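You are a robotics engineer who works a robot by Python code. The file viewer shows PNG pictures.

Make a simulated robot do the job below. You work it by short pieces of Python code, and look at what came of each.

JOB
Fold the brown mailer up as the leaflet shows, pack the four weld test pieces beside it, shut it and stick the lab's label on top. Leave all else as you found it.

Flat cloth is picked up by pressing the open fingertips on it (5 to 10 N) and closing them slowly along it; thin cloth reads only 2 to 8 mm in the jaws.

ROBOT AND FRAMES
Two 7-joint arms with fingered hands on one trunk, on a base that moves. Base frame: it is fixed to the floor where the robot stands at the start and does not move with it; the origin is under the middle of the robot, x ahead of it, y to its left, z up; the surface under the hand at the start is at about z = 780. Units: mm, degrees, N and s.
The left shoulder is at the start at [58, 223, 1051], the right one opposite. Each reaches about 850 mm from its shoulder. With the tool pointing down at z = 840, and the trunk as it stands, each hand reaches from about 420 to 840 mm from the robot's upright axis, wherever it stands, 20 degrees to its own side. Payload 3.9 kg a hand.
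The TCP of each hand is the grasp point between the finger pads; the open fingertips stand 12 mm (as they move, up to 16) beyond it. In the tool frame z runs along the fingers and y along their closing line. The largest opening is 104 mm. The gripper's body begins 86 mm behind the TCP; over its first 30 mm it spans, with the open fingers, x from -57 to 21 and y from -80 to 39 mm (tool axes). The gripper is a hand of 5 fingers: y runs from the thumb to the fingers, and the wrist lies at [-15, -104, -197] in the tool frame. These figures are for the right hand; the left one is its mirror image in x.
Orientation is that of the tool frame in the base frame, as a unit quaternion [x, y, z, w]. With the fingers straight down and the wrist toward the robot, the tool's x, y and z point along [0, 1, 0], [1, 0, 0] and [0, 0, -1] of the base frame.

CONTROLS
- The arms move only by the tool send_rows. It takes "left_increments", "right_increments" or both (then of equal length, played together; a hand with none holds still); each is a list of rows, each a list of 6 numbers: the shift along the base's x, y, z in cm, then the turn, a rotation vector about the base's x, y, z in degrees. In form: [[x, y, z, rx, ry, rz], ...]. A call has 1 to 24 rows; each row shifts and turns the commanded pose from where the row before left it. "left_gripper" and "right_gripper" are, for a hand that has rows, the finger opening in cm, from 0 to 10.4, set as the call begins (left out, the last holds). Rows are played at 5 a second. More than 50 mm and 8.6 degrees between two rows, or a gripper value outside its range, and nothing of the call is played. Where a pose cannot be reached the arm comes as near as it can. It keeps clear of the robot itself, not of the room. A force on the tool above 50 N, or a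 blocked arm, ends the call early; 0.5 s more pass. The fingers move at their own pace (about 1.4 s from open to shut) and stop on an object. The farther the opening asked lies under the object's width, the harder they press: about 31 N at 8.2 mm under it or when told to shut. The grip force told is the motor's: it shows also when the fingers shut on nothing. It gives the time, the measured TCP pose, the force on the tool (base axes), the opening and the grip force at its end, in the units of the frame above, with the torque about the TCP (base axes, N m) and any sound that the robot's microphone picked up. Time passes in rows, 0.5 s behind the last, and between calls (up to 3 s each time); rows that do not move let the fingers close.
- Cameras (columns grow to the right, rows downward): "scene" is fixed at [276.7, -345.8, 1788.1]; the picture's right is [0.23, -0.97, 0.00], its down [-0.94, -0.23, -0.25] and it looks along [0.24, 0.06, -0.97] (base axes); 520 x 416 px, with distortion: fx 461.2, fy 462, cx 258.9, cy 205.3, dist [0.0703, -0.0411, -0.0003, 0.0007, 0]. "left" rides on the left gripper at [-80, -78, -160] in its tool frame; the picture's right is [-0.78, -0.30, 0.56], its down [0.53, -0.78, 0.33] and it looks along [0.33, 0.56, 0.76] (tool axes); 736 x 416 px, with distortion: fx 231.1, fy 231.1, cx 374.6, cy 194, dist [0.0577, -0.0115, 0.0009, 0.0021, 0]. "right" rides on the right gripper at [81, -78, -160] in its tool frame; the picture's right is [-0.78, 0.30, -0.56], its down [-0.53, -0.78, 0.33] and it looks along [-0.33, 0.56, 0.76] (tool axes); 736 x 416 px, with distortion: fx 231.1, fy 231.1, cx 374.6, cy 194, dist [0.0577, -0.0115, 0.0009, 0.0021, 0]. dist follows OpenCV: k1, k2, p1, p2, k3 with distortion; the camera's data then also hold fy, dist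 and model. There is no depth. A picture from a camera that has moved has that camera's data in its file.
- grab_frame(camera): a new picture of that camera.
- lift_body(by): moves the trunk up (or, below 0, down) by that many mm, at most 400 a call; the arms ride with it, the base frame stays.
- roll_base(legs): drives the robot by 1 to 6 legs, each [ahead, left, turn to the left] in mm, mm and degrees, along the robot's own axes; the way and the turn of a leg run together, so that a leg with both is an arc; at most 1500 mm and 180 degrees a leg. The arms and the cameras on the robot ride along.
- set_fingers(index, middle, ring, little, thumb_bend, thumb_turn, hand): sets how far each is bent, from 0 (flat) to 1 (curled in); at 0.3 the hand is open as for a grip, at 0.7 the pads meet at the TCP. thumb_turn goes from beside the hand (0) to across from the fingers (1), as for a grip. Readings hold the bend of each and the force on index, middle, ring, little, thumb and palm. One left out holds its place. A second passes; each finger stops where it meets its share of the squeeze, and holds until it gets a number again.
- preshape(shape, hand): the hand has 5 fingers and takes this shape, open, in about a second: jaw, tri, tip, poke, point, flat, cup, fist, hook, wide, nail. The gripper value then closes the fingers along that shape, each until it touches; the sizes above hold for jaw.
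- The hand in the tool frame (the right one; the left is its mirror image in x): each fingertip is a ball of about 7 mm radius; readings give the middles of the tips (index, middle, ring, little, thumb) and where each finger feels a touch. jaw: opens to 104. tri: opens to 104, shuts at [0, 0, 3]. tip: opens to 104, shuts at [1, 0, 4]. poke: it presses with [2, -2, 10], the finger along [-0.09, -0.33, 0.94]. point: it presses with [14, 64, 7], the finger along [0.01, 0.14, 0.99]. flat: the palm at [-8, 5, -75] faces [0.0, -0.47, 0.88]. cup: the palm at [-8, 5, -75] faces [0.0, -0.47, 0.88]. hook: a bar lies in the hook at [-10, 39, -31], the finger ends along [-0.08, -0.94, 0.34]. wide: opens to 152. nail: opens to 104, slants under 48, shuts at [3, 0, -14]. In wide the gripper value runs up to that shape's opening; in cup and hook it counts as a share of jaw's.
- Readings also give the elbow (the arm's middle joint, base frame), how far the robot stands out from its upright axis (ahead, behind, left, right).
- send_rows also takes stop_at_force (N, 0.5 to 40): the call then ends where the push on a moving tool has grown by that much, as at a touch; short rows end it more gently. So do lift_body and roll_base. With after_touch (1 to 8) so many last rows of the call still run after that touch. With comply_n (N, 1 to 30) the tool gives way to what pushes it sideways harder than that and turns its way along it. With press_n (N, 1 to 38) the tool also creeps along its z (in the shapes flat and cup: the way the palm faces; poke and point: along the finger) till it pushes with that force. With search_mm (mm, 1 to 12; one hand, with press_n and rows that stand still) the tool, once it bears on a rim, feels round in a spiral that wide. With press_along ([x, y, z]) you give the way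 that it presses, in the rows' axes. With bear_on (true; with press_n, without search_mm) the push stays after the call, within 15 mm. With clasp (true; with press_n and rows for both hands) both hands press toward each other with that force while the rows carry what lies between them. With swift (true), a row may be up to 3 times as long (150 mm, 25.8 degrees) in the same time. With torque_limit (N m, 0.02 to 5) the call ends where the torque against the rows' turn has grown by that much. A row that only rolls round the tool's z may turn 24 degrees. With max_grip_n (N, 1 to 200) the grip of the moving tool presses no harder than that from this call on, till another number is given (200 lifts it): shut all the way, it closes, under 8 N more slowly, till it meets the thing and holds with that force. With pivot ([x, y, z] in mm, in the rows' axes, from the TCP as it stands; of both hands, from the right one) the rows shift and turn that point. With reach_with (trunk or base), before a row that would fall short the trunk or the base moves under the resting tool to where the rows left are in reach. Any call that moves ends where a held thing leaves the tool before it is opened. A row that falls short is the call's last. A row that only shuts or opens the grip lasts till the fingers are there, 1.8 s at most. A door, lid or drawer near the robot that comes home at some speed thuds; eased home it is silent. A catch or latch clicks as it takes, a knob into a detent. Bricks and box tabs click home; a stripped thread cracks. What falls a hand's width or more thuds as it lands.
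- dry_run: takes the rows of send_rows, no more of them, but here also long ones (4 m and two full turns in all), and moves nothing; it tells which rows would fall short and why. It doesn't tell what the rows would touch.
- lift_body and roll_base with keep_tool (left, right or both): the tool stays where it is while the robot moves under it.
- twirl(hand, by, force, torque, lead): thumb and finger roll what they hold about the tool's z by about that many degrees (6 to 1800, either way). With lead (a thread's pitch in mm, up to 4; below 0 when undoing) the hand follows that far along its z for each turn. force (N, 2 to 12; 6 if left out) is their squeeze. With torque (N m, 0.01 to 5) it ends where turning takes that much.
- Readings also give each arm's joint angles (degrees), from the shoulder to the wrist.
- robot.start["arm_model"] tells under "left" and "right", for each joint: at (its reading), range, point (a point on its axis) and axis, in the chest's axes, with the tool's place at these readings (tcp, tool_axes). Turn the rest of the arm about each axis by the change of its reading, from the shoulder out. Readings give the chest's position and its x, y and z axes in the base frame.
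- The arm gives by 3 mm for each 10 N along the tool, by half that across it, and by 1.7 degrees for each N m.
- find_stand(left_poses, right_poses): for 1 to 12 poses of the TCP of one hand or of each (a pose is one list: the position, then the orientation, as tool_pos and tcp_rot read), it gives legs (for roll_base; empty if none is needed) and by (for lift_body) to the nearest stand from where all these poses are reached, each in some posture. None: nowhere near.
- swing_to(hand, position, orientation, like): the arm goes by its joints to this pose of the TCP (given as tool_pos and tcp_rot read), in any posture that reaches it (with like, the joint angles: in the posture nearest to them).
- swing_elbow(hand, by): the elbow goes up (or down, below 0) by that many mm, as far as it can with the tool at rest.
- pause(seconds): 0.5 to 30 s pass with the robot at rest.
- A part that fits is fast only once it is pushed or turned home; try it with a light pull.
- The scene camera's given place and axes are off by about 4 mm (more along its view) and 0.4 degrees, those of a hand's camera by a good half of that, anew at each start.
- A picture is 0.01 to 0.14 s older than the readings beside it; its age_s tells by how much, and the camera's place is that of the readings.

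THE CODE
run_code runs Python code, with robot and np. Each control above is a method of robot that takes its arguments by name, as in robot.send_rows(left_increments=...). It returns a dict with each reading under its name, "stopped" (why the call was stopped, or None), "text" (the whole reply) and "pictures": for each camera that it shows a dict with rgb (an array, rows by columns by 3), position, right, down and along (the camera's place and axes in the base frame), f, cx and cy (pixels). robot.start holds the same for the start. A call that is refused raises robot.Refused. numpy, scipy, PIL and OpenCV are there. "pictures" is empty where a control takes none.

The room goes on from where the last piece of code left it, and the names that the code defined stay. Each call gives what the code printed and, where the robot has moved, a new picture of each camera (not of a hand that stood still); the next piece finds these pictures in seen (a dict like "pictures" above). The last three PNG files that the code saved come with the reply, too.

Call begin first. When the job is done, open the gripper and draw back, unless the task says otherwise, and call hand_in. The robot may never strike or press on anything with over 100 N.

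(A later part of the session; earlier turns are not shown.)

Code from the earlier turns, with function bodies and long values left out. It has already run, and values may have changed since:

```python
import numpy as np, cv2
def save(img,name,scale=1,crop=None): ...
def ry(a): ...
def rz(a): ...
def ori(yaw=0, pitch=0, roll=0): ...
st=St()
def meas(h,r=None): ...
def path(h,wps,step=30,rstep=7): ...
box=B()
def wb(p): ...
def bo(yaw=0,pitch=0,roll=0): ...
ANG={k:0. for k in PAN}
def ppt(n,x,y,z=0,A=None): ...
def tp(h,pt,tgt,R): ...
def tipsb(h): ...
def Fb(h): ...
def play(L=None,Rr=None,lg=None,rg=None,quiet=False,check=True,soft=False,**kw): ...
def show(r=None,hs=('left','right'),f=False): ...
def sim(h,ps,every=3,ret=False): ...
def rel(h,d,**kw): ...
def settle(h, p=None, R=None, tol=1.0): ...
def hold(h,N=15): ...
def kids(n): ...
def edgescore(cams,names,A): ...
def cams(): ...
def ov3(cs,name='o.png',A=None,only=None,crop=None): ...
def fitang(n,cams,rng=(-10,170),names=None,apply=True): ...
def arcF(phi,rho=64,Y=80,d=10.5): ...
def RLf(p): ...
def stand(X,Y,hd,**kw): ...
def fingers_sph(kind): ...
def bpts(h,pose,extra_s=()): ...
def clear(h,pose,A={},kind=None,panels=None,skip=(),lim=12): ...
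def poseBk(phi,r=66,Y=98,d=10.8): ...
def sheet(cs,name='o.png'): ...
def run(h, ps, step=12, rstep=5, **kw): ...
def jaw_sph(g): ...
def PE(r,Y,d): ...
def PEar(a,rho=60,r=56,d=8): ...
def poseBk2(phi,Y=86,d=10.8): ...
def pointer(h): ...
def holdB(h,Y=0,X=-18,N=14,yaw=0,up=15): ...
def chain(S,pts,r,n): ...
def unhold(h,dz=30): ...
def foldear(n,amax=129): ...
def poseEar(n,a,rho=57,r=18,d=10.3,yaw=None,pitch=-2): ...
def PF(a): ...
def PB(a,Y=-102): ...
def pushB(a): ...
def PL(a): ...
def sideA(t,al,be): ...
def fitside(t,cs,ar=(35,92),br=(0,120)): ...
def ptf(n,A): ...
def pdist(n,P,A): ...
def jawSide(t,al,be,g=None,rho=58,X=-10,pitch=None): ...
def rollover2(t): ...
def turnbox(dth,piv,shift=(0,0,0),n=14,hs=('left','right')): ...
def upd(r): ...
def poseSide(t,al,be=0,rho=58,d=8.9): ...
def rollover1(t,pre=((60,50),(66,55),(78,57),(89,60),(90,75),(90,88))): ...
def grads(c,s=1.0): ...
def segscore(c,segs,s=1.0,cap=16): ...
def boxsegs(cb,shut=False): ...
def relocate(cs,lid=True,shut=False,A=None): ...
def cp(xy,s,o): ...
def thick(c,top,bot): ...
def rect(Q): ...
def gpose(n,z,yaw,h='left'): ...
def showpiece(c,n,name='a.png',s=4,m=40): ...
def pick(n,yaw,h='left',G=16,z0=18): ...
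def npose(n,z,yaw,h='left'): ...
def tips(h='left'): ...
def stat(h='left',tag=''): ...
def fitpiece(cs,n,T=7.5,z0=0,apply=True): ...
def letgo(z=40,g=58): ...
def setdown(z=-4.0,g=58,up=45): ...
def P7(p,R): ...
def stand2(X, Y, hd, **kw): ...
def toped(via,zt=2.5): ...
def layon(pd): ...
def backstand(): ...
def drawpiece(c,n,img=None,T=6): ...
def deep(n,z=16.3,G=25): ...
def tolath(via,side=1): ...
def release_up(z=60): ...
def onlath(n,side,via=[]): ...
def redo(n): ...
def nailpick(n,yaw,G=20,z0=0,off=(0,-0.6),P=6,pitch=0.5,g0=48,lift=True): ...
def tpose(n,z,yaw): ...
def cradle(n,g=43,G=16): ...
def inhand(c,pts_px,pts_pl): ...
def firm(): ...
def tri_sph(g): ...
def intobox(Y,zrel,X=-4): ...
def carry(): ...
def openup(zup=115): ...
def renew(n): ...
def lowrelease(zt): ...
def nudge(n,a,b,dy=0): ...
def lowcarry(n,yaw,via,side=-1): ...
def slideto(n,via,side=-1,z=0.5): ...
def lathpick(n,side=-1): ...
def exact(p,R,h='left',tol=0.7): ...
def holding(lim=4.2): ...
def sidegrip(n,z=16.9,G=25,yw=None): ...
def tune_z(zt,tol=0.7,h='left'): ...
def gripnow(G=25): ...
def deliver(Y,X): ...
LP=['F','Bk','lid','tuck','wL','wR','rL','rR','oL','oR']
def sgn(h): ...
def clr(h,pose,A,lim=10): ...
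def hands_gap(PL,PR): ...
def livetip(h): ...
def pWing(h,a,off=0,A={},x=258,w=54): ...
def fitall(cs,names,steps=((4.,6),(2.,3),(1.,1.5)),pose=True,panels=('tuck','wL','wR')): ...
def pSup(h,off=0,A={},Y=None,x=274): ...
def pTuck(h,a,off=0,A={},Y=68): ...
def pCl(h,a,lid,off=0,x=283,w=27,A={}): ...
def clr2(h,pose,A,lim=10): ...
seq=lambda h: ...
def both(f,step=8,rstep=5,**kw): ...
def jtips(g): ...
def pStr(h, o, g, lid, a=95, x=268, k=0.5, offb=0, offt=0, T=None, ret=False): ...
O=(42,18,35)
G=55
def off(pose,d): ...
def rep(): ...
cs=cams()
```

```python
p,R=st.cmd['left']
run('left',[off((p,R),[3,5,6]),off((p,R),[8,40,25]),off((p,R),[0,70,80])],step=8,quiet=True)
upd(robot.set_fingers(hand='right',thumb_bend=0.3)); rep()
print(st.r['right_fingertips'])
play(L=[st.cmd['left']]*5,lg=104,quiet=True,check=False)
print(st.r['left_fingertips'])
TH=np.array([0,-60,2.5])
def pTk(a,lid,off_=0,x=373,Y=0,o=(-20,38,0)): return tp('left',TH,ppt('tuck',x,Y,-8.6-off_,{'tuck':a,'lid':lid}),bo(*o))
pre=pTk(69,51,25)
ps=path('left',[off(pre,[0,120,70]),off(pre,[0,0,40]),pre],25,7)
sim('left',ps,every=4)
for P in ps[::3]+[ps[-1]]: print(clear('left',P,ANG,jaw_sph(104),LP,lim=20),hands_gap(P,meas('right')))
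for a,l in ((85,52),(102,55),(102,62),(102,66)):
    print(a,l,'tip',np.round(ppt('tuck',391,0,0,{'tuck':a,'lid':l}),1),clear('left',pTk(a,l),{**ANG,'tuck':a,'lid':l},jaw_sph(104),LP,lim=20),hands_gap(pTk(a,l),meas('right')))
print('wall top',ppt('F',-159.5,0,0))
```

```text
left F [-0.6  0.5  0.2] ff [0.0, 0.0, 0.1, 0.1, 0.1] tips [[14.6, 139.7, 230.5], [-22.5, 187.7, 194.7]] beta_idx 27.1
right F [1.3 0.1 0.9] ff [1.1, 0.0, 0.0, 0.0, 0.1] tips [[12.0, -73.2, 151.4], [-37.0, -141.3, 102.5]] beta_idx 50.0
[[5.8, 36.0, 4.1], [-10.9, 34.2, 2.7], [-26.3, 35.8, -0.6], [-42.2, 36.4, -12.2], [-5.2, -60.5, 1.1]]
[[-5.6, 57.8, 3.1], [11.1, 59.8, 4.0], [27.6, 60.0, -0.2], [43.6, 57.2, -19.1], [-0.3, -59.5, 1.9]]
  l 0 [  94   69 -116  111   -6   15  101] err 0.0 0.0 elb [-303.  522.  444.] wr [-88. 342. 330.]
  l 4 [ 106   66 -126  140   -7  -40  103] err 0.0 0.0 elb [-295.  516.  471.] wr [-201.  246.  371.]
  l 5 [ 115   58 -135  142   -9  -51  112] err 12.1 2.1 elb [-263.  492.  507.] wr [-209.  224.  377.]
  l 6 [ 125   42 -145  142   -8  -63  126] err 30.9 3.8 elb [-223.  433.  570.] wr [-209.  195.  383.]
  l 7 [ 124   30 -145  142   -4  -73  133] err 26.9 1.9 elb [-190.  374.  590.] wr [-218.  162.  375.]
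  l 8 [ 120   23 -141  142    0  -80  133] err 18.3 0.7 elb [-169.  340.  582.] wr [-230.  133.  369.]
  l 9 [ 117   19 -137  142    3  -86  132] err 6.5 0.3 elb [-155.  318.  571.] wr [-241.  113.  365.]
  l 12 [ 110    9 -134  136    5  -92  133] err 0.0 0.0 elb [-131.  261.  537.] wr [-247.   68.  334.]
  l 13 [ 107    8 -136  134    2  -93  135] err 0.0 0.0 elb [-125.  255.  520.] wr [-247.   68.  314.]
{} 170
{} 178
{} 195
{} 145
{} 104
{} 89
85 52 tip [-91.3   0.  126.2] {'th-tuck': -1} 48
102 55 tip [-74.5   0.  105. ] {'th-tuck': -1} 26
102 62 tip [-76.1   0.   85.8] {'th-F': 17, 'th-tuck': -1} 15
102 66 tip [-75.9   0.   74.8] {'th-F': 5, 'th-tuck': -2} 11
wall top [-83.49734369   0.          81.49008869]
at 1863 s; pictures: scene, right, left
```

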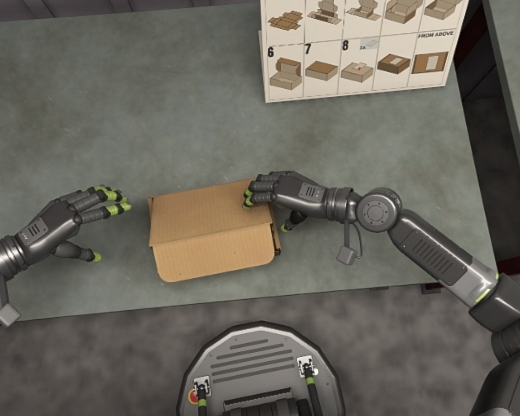

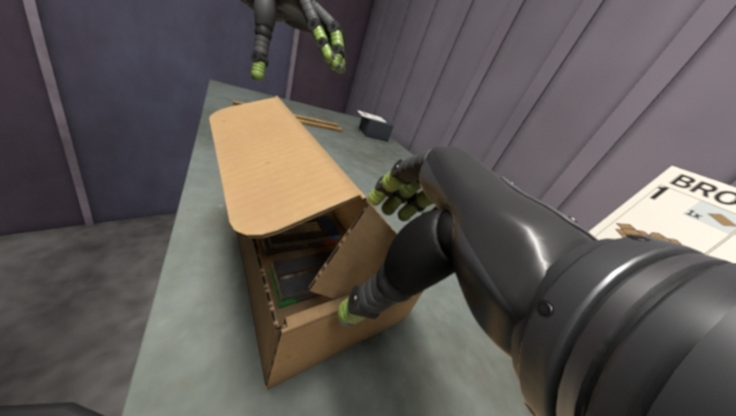

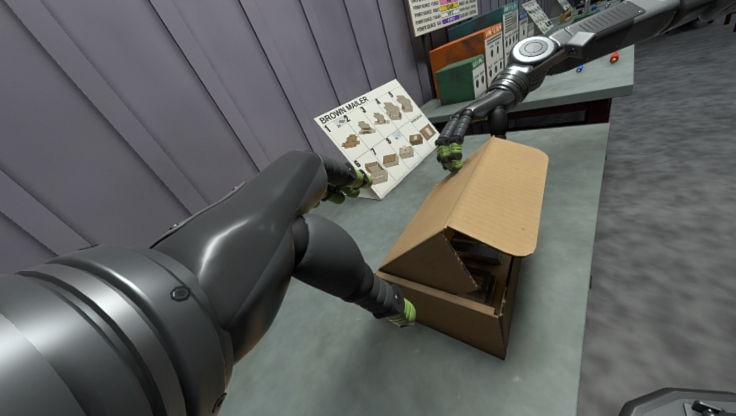

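```python
for o in [(-30,40,-20),(-25,40,-30),(-15,40,-35),(-40,45,-15)]:
    pre=pTk(69,51,22,o=o,Y=8)
    ps=path('left',[off(pre,[0,130,20]),off(pre,[0,0,10]),pre,pTk(85,52,o=o,Y=8),pTk(102,55,o=o,Y=8),pTk(102,65,o=o,Y=8)],25,7)
    print(o); sim('left',ps,every=4)
    w={}
    for P in ps[:-8]:
        for k,v in clear('left',P,ANG,jaw_sph(104),LP,lim=20).items(): w[k]=min(v,w.get(k,99))
    print(w)
    for a,l in ((69,51),(85,52),(102,55),(102,66)):
        P=pTk(a,l,o=o,Y=8); print('  ',a,l,clear('left',P,{**ANG,'tuck':a,'lid':l},jaw_sph(104),LP,lim=20),hands_gap(P,meas('right')))
```

```text
(-30, 40, -20)
  l 0 [  88   69 -111  110   -1   17   95] err 0.0 0.0 elb [-308.  524.  430.] wr [-91. 344. 317.]
  l 4 [ 37  68 -61 133  -1 -17  81] err 0.0 0.0 elb [-349.  521.  338.] wr [-192.  263.  311.]
  l 8 [ 42  50 -67 132  -2 -33  75] err 0.0 0.0 elb [-288.  463.  280.] wr [-192.  177.  305.]
  l 12 [ 37  44 -68 123  -9 -29  75] err 0.0 0.0 elb [-288.  436.  247.] wr [-175.  155.  256.]
  l 15 [ 30  41 -65 116 -16 -22  77] err 0.0 0.0 elb [-308.  425.  221.] wr [-170.  155.  208.]
{}
   69 51 {'th-tuck': -1} 75
   85 52 {'th-tuck': -1} 57
   102 55 {'th-tuck': -1} 36
   102 66 {'th-F': 5, 'palm-lid': 19, 'thm-lid': 19, 'palm-tuck': 19, 'thm-tuck': 17, 'th-tuck': -2} 22
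(-25, 40, -30)
  l 0 [  87   69 -110  109    0   19   95] err 0.0 0.0 elb [-307.  523.  427.] wr [-88. 348. 313.]
  l 4 [ 25  66 -48 130  16 -10  67] err 0.0 0.0 elb [-367.  517.  315.] wr [-182.  278.  298.]
  l 8 [ 28  48 -53 130  11 -25  63] err 0.0 0.0 elb [-322.  456.  245.] wr [-182.  191.  291.]
  l 12 [ 26  41 -55 121   6 -20  61] err 0.0 0.0 elb [-322.  427.  216.] wr [-164.  170.  243.]
  l 15 [ 21  39 -54 113   3 -13  59] err 0.0 0.0 elb [-337.  415.  199.] wr [-159.  170.  195.]
{}
   69 51 {'th-tuck': -1} 76
   85 52 {'th-tuck': -1} 58
   102 55 {'palm-lid': 16, 'palm-tuck': 15, 'th-tuck': -1} 37
   102 66 {'th-F': 5, 'palm-lid': 6, 'thm-lid': 15, 'palm-tuck': 6, 'thm-tuck': 12, 'th-tuck': -2, 'palm-wL': 14} 22
(-15, 40, -35)
  l 0 [  87   69 -110  108    1   19   95] err 0.0 0.0 elb [-307.  523.  427.] wr [-86. 351. 312.]
  l 4 [  6  64 -29 131  15 -11  67] err 0.0 0.0 elb [-407.  515.  294.] wr [-198.  295.  292.]
  l 8 [ 15  46 -40 132  10 -27  62] err 0.0 0.0 elb [-367.  452.  219.] wr [-198.  209.  285.]
  l 12 [ 15  36 -44 126   4 -27  59] err 0.0 0.0 elb [-359.  407.  184.] wr [-190.  165.  254.]
  l 16 [ 11  33 -44 114   0 -15  57] err 0.0 0.0 elb [-377.  392.  169.] wr [-176.  165.  187.]
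{}
   69 51 {'th-tuck': -1} 79
   85 52 {'th-tuck': -1} 63
   102 55 {'palm-lid': 11, 'palm-tuck': 12, 'th-tuck': -1} 44
   102 66 {'th-F': 5, 'palm-lid': 7, 'thm-lid': 18, 'palm-tuck': 6, 'thm-tuck': 14, 'th-tuck': -2, 'palm-wL': 14} 31
(-40, 45, -15)
  l 0 [  87   69 -109  110   -1   19   93] err 0.0 0.0 elb [-308.  524.  427.] wr [-90. 346. 315.]
  l 4 [ 28  67 -51 131  13  -7  58] err 0.0 0.0 elb [-363.  519.  322.] wr [-186.  273.  302.]
  l 8 [ 32  49 -57 131   9 -23  54] err 0.0 0.0 elb [-312.  459.  255.] wr [-186.  187.  296.]
  l 12 [ 29  42 -59 122   4 -19  53] err 0.0 0.0 elb [-312.  431.  225.] wr [-169.  165.  247.]
  l 15 [ 23  40 -58 114   0 -11  51] err 0.0 0.0 elb [-329.  419.  205.] wr [-164.  165.  199.]
{}
   69 51 {'th-tuck': -1} 88
   85 52 {'th-tuck': -1} 71
   102 55 {'th-tuck': -1} 50
   102 66 {'th-F': 6, 'palm-lid': 19, 'palm-tuck': 19, 'thm-tuck': 19, 'th-tuck': -1} 37
at 1863 s; pictures: none, as the robot has not moved
```

```python
OT=(-40,42,-12)
pre=pTk(69,51,20,o=OT,Y=5)
run('left',[off(pre,[0,130,20]),off(pre,[0,0,10]),pre],step=20,rstep=6)
settle('left')
cs=cams(); fitall(cs,['lid','tuck']); ov3(cs); rep()
```

```text
left B [-67.1 -24.3 223.3] Fb [-0.4 -0.1 -0.6] gap 101.8 ff [0.1, 0.0, 0.0, 0.1, 0.0, 0.0] J [46, 46, -74, 130, -6, -33, 73]
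fitall [4.5 1.5 0. ] [ 435.5 -203.1    0. ] 24.7 {'lid': np.float64(51.8), 'tuck': np.float64(63.8)}
left F [ 0.  -0.2  0.2] ff [0.0, 0.1, 0.0, 0.0, 0.1] tips [[-42.3, -55.1, 257.7], [-106.1, 4.8, 179.4]] beta_idx 37.4
right F [ 0.6 -0.2  0.8] ff [0.9, 0.1, 0.0, 0.0, 0.1] tips [[8.1, -72.8, 152.4], [-40.5, -139.8, 104.3]] beta_idx 51.0
at 1868 s; pictures: scene, left, o.png
```

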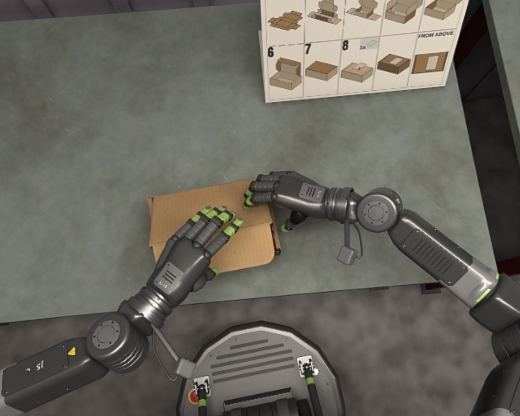

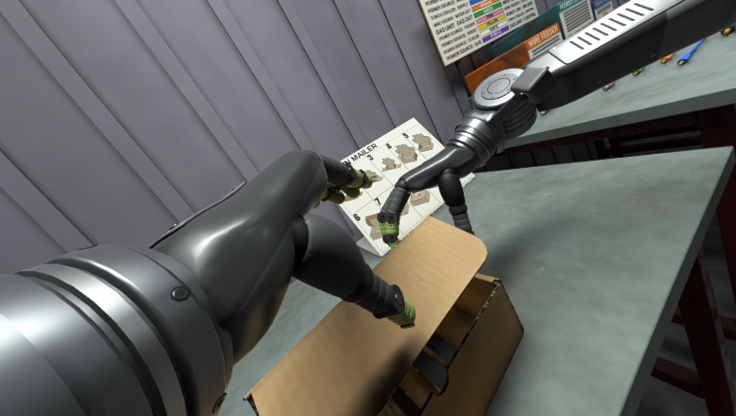

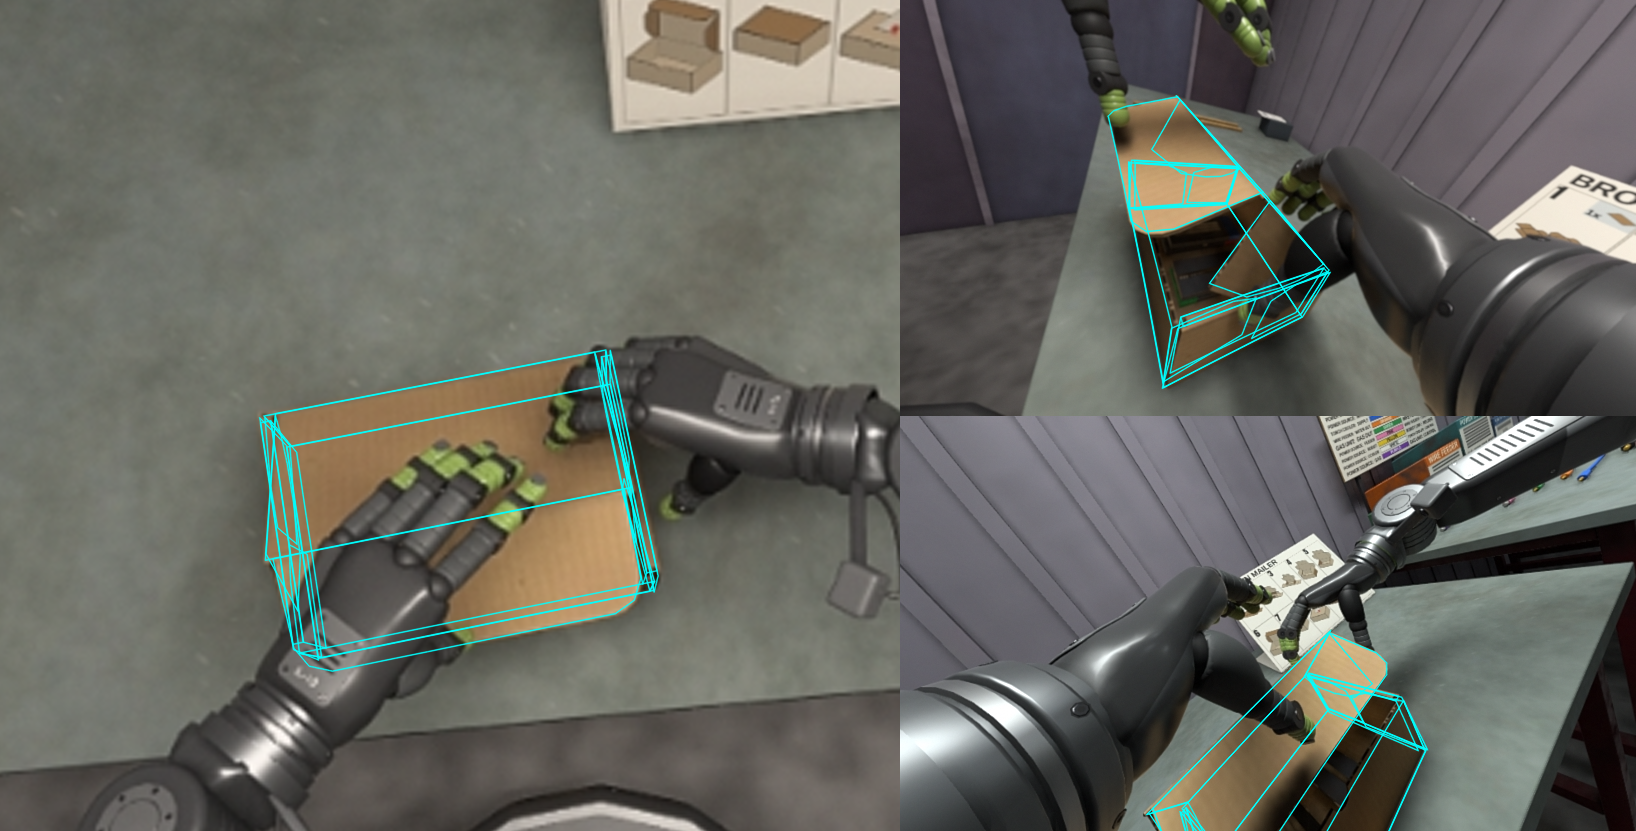

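```python
box.c=np.array([436.5,-202.8,0.]); box.th=24.6
TI=np.array([5.8,35.5,4.1])
def pLd(lid,off_=0,x=264,Y=-76,k=0.3):
    return tp('right',TI,ppt('lid',x,Y,-8.4-off_,{'lid':lid}),rz(box.th)@ry(-k*lid)@ori(O[0],O[1],O[2]))
print(np.round(wb(pLd(52)[0])-wb(st.cmd['right'][0]),1))
both(lambda h:[pLd(56)] if h=='right' else [pTk(64,56,3,o=OT,Y=5)],step=4,rstep=2); rep()
for a in (76,88,97):
    both(lambda h:[pLd(56)] if h=='right' else [pTk(a,56,0,o=OT,Y=5)],step=3,rstep=2); rep()
show()
ANG.update(lid=56,tuck=94)
cs=cams(); fitall(cs,['lid','tuck']); ov3(cs)
```

```text
[-1.6 -4.4  4. ]
left F [-0.1  0.2 -0.3] ff [0.0, 0.0, 0.0, 0.1, 0.6] tips [[-38.9, -53.6, 233.0], [-101.7, 7.1, 154.6]] beta_idx 41.1
right F [1.1 0.3 0.3] ff [1.4, 0.0, 0.1, 0.1, 0.0] tips [[1.0, -75.6, 150.8], [-46.7, -143.8, 101.2]] beta_idx 54.1
left F [-1.5  0.8  0.7] ff [0.1, 0.0, 0.0, 0.0, 1.5] tips [[-32.2, -53.6, 219.4], [-95.1, 7.2, 141.2]] beta_idx 42.3
right F [ 0.2 -0.4  1.1] ff [0.5, 0.0, 0.0, 0.0, 0.0] tips [[0.9, -77.1, 150.8], [-46.9, -143.9, 101.3]] beta_idx 54.2
left F [-2.8 -0.1  1.3] ff [0.0, 0.0, 0.0, 0.0, 2.3] tips [[-23.4, -53.9, 208.7], [-87.4, 8.1, 130.9]] beta_idx 42.6
right F [ 0.2 -0.1  0.8] ff [0.6, 0.0, 0.0, 0.1, 0.1] tips [[0.1, -77.3, 149.7], [-46.8, -143.4, 100.7]] beta_idx 54.9
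left F [-2.1  0.5  0.2] ff [0.0, 0.0, 0.1, 0.0, 2.5] tips [[-16.9, -54.2, 202.8], [-79.5, 5.6, 126.4]] beta_idx 42.3
right F [ 0.2 -0.4  0.7] ff [0.6, 0.0, 0.1, 0.0, 0.0] tips [[-0.1, -77.2, 149.8], [-46.8, -143.4, 100.8]] beta_idx 54.9
left B [-46.9 -21.  165.7] Fb [-2.1  0.5  0.2] gap 93.4 ff [0.0, 0.0, 0.1, 0.0, 2.5, 0.1] J [39, 43, -72, 118, -12, -22, 73]
   touchB [None, None, None, None, [-76.5, 6.9, 118.1]]
right B [ -15.9 -104.4  133. ] Fb [ 0.2 -0.4  0.7] gap 79.1 ff [0.6, 0.0, 0.1, 0.0, 0.0, 0.0] J [33, 49, -50, 98, 113, -33, -43]
   touchB [[-3.3, -76.5, 143.2], None, None, None, None]
fitall [ 1.2  0.4 -0.3] [ 437.7 -202.4    0. ] 24.3 {'lid': np.float64(56.4), 'tuck': np.float64(94.3)}
at 1875 s; pictures: scene, right, left, o.png
```

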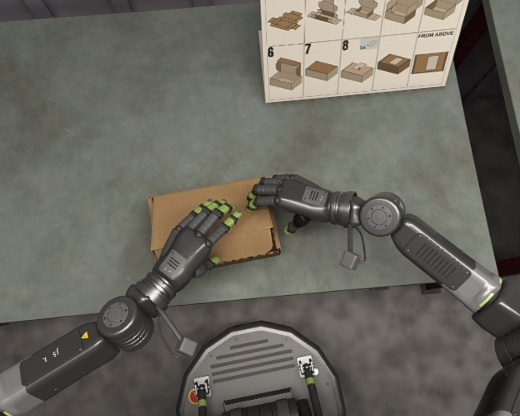

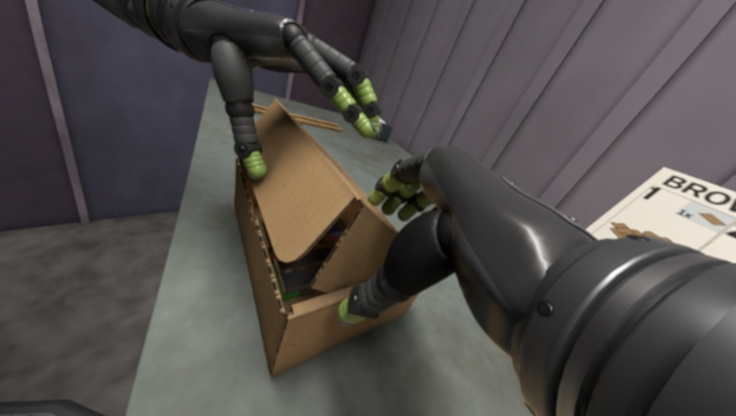

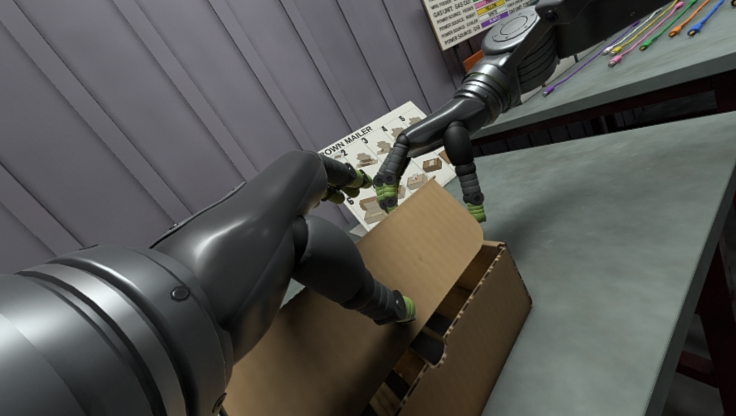

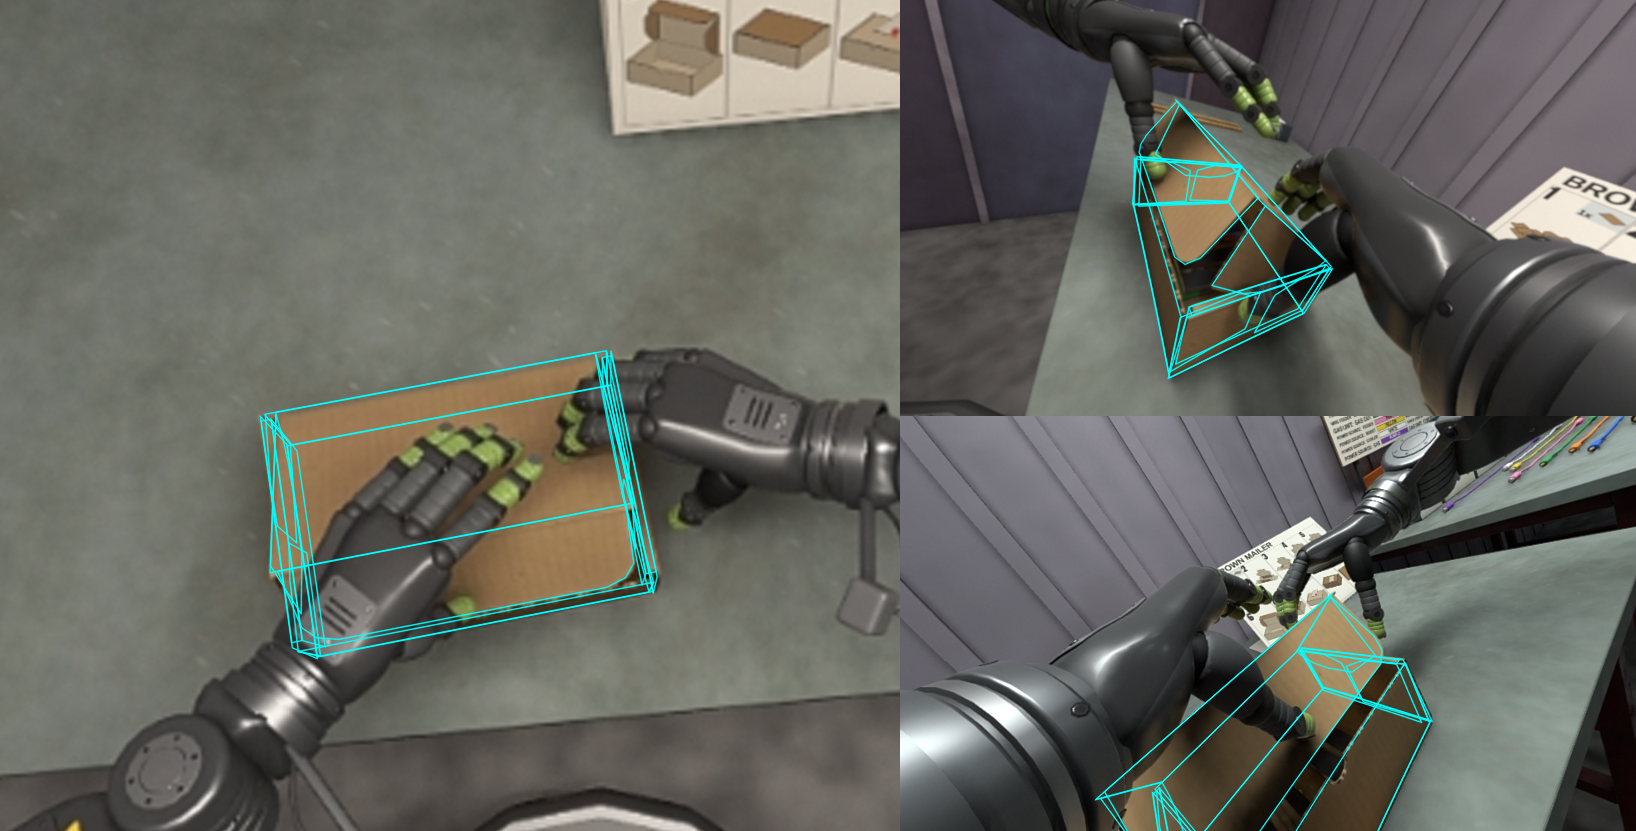

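```python
for a,l in ((102,58),(104,61)):
    both(lambda h:[pLd(l)] if h=='right' else [pTk(a,l,0,x=371,o=OT,Y=3)],step=2,rstep=2); rep()
show()
ANG.update(lid=61,tuck=101)
cs=cams(); fitall(cs,['lid','tuck']); ov3(cs); print(ppt('tuck',391,0,0))
save(cs[1]['rgb'],'r.png',3,(200,100,420,380)); save(cs[2]['rgb'],'l.png',3,(340,160,580,416))
```

```text
left F [-1.3  0.7  1.5] ff [0.0, 0.0, 0.0, 0.1, 2.2] tips [[-13.4, -55.2, 197.1], [-75.0, 4.5, 120.9]] beta_idx 42.7
right F [ 0.6 -0.9  1.8] ff [1.5, 0.0, 0.0, 0.1, 0.0] tips [[-1.0, -77.3, 147.1], [-47.0, -143.7, 97.6]] beta_idx 56.4
left F [-2.7  0.3  1.2] ff [0.0, 0.0, 0.0, 0.0, 2.8] tips [[-12.7, -53.6, 187.4], [-75.8, 5.3, 111.5]] beta_idx 45.2
right F [0.2 0.  0.2] ff [0.9, 0.0, 0.0, 0.0, 0.0] tips [[-5.2, -77.9, 143.6], [-50.4, -144.1, 93.2]] beta_idx 59.3
left B [-42.9 -20.5 150.3] Fb [-2.7  0.3  1.2] gap 93.0 ff [0.0, 0.0, 0.0, 0.0, 2.8, 0.0] J [37, 42, -70, 115, -14, -20, 73]
   touchB [None, None, None, None, [-69.2, 4.6, 110.5]]
right B [ -20.5 -105.   126.3] Fb [0.2 0.  0.2] gap 80.0 ff [0.9, 0.0, 0.0, 0.0, 0.0, 0.0] J [31, 49, -49, 99, 114, -32, -46]
   touchB [[-7.6, -77.0, 138.9], None, None, None, None]
fitall [ 0.6 -1.5 -0.1] [ 438.3 -203.8    0. ] 24.1 {'lid': np.float64(59.9), 'tuck': np.float64(102.8)}
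[-74.83519047   0.          91.29500742]
at 1880 s; pictures: scene, right, left, o.png, r.png, l.png
```

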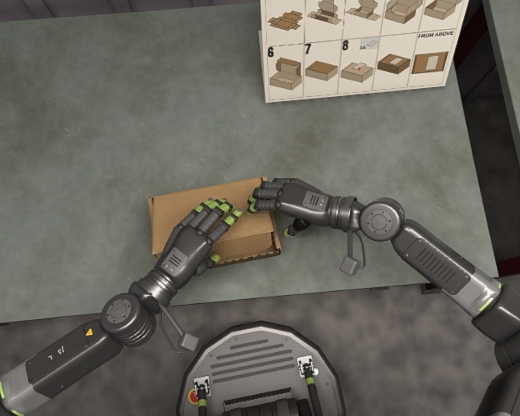

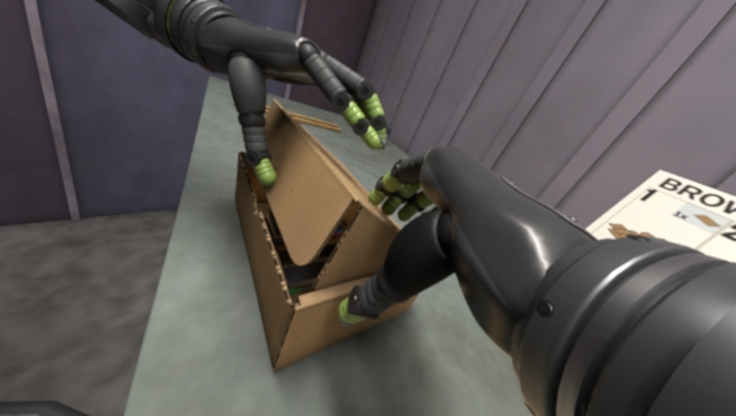

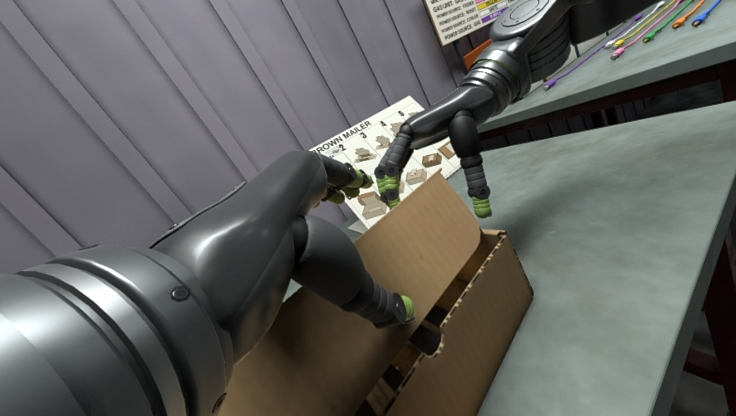

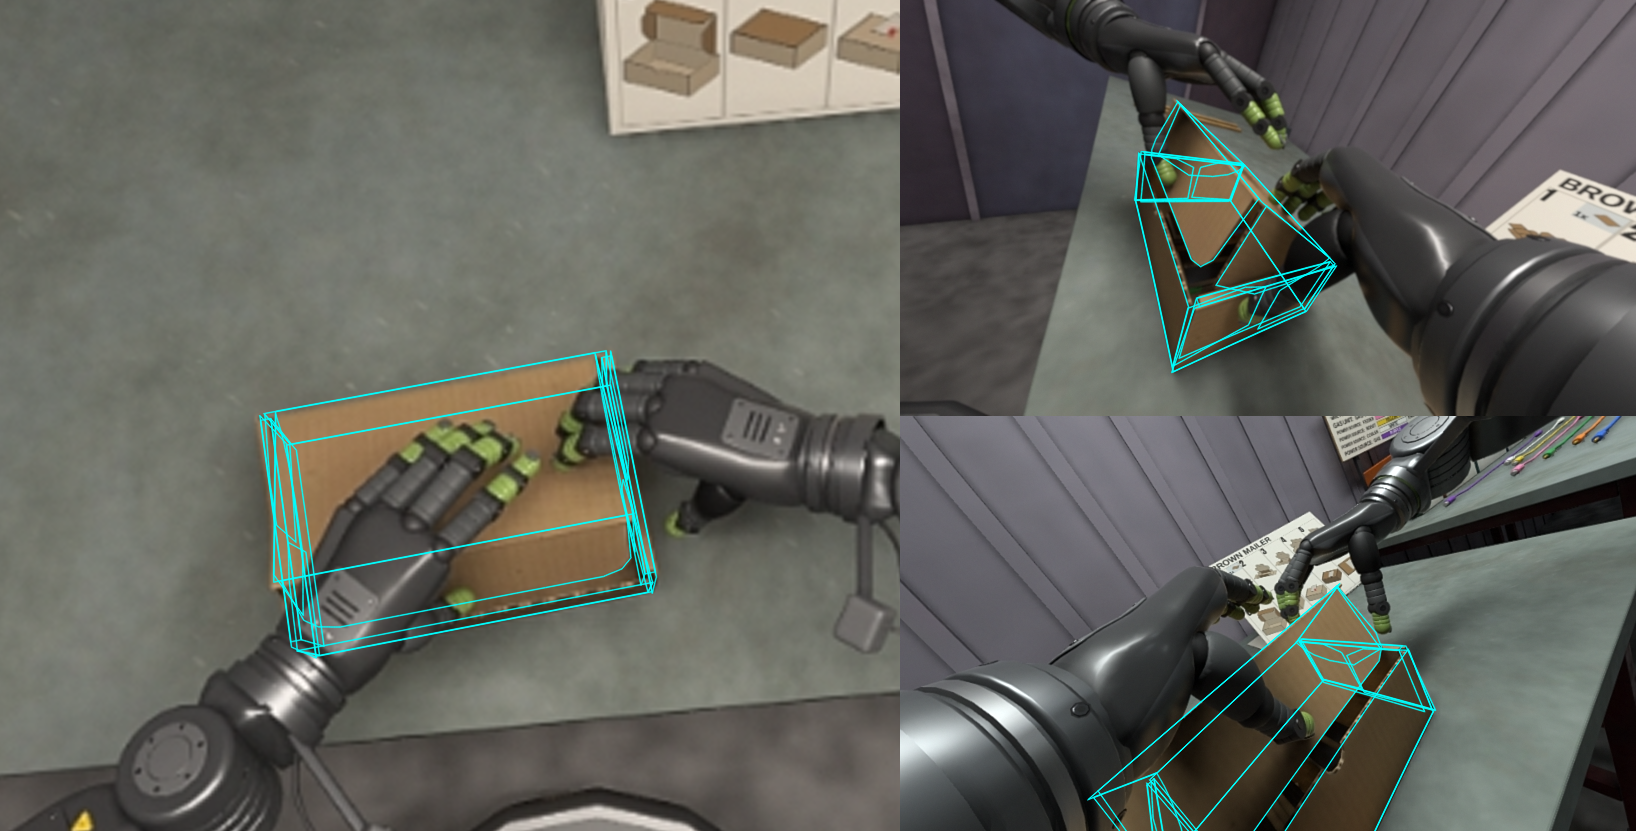

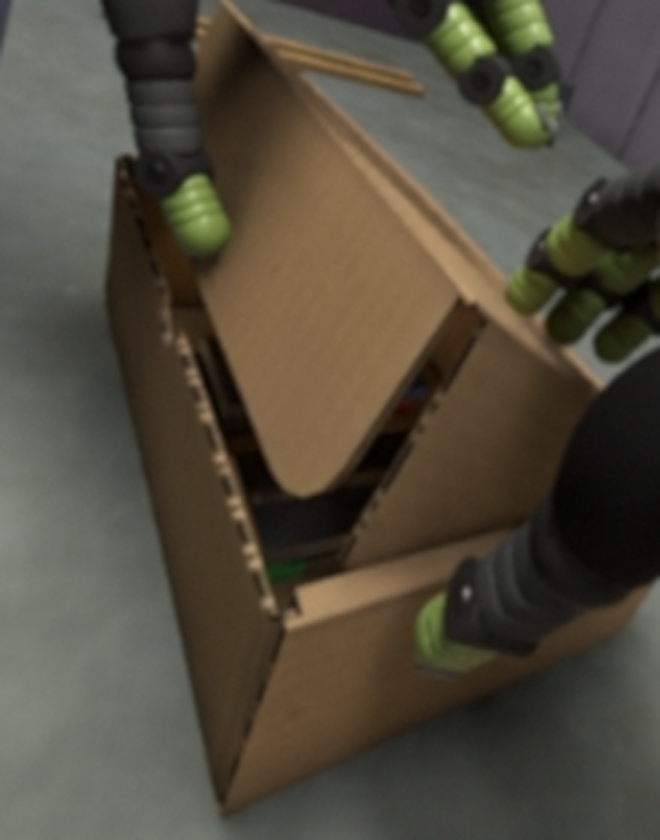

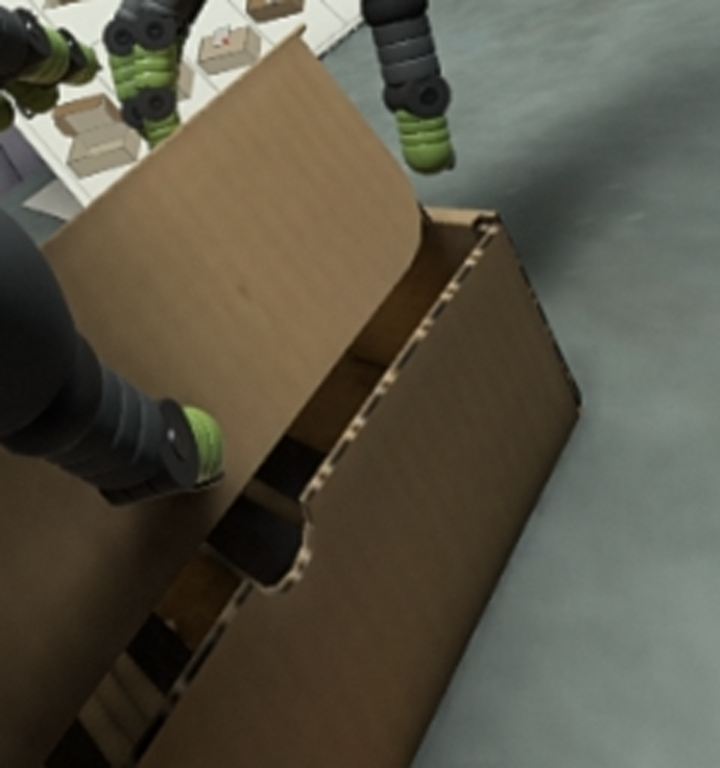

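```python
for a,l,x in ((103,65,370),(102,69,367)):
    both(lambda h:[pLd(l)] if h=='right' else [pTk(a,l,0,x=x,o=OT,Y=1)],step=2,rstep=2); rep()
show()
ANG.update(lid=67,tuck=100)
cs=cams(); fitall(cs,['lid','tuck']); print(ppt('tuck',391,0,0))
save(cs[1]['rgb'],'r.png',3,(200,100,420,380)); save(cs[2]['rgb'],'l.png',3,(340,160,580,416))
for l in (72,80,90): print(l,clear('right',pLd(l),{**ANG,'lid':l,'tuck':90},[s for s in jaw_sph(55) if s[2] not in('th','thm')]+[s for s in jaw_sph(104) if s[2] in('th','thm')],LP,lim=12))
```

```text
left F [-2.7  1.1  1.1] ff [0.0, 0.0, 0.1, 0.0, 1.9] tips [[-14.7, -58.4, 177.3], [-76.5, 0.9, 102.0]] beta_idx 48.9
right F [0.6 1.3 1. ] ff [1.1, 0.2, 0.0, 0.1, 0.0] tips [[-8.9, -77.1, 136.6], [-53.5, -144.1, 84.8]] beta_idx 63.6
left F [-0.9  0.7 -0.4] ff [0.0, 0.0, 0.0, 0.0, 1.8] tips [[-16.9, -59.9, 168.1], [-80.2, -0.6, 92.7]] beta_idx 52.6
right F [1.2 0.3 2.5] ff [1.6, 1.5, 0.0, 0.1, 0.1] tips [[-12.7, -76.9, 132.0], [-56.5, -143.7, 79.1]] beta_idx 66.7
left B [-46.9 -26.6 131. ] Fb [-0.9  0.7 -0.4] gap 93.7 ff [0.0, 0.0, 0.0, 0.0, 1.8, 0.0] J [34, 40, -69, 113, -17, -18, 72]
   touchB [None, None, None, None, [-73.5, -0.6, 91.0]]
right B [ -27.8 -104.6  113.3] Fb [1.2 0.3 2.5] gap 80.8 ff [1.6, 1.5, 0.0, 0.1, 0.1, 0.0] J [27, 49, -47, 100, 114, -30, -51]
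   touchB [[-14.9, -76.4, 125.8], [-1.4, -80.9, 119.6], None, None, None]
fitall [ 1.3  1.2 -0.1] [ 439.6 -202.6    0. ] 24.0 {'lid': np.float64(63.4), 'tuck': np.float64(102.6)}
[-75.39872269   0.          81.79821521]
72 {'idx-lid': -1, 'mid-lid': 0, 'ring-lid': 3, 'ring-wR': 11, 'th-rR': 10, 'th-oR': 7}
80 {'idx-lid': -1, 'mid-lid': -2, 'ring-lid': 0, 'lit-lid': 8, 'ring-wR': 10, 'lit-wR': 10, 'th-oR': 7}
90 {'idx-lid': -1, 'mid-lid': -4, 'ring-lid': -3, 'lit-lid': 4, 'ring-wR': 8, 'lit-wR': 5, 'lit-rR': 7, 'lit-oR': 11, 'th-oR': 7}
at 1885 s; pictures: scene, right, left, r.png, l.png
```

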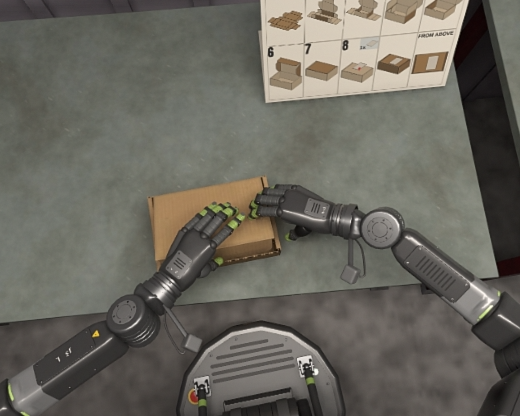

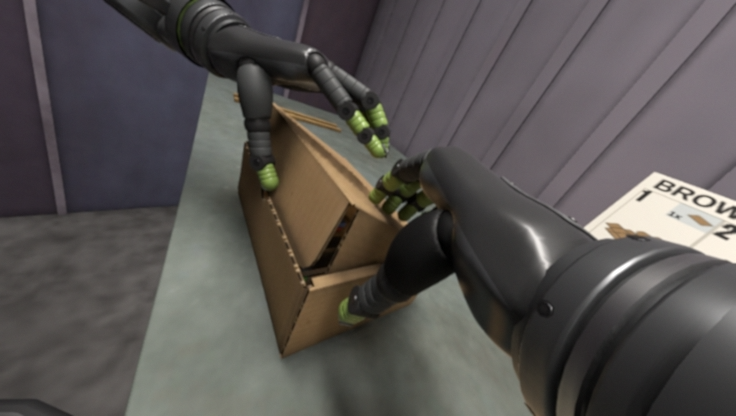

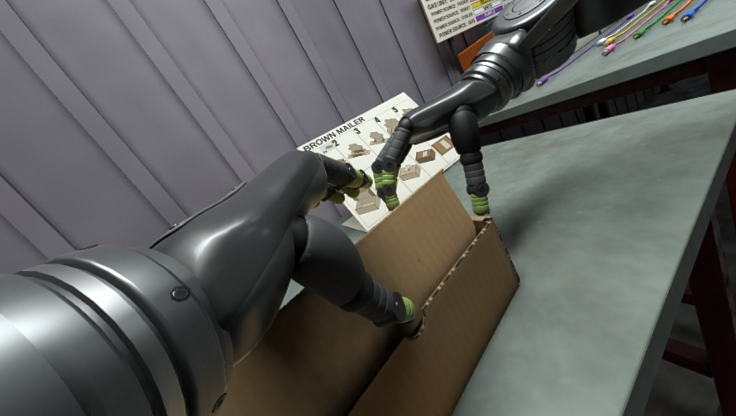

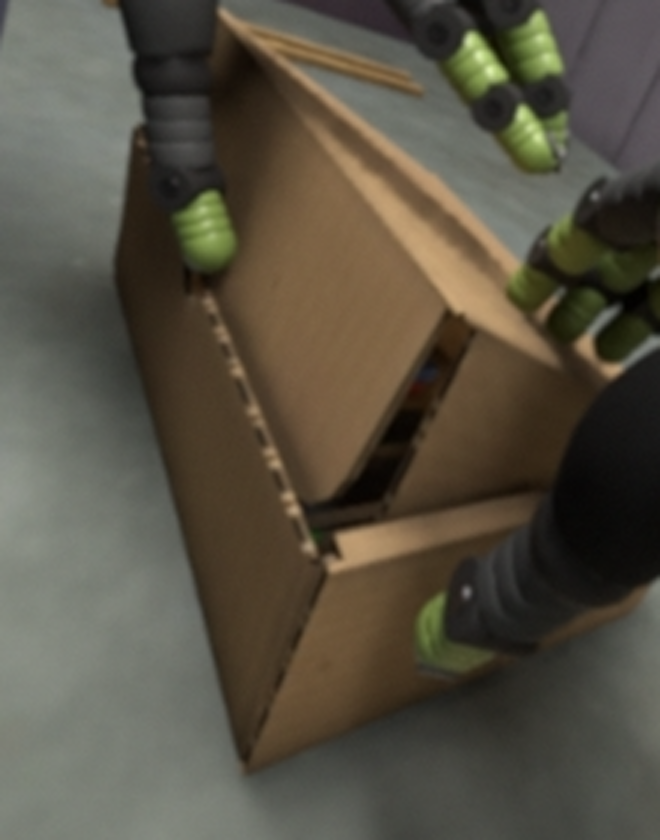

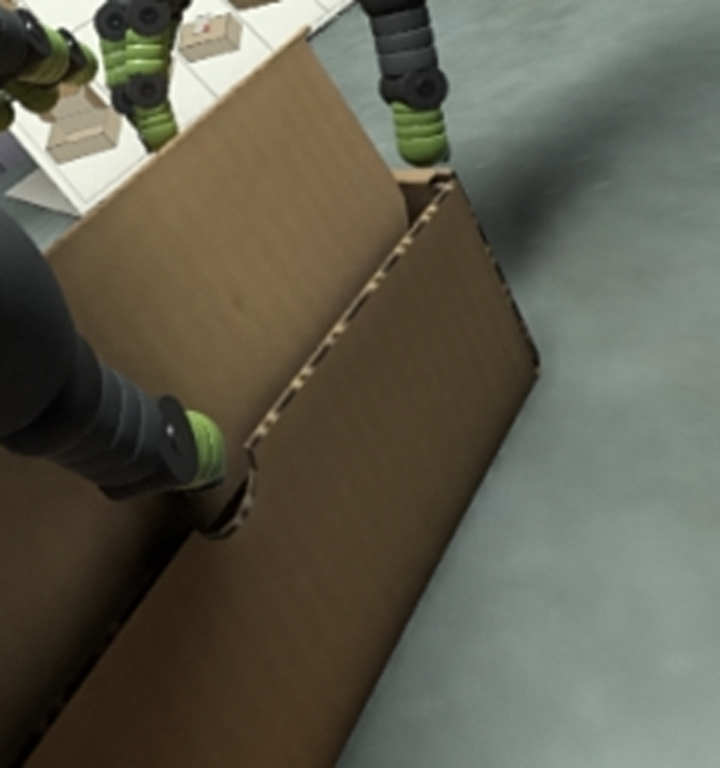

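```python
box.c=np.array([437.5,-202.8,0.]); box.th=24.3
P=st.cmd['left']
run('left',[off(P,[-6,0,6]),off(P,[-25,5,25]),off(P,[-25,30,70])],step=4,quiet=True); rep()
cs=cams(); save(cs[1]['rgb'],'r.png',3,(200,100,420,380))
ANG.update(lid=67,tuck=98)
ov3(cs)
```

```text
left F [0.3 0.6 0.8] ff [0.0, 0.0, 0.0, 0.0, 0.0] tips [[-42.1, -27.7, 241.2], [-104.5, 33.1, 163.0]] beta_idx 40.2
right F [ 0.3 -0.3  3.2] ff [0.7, 2.3, 0.1, 0.1, 0.0] tips [[-12.9, -76.4, 129.2], [-57.6, -143.4, 76.9]] beta_idx 68.2
at 1892 s; pictures: scene, left, r.png, o.png
```

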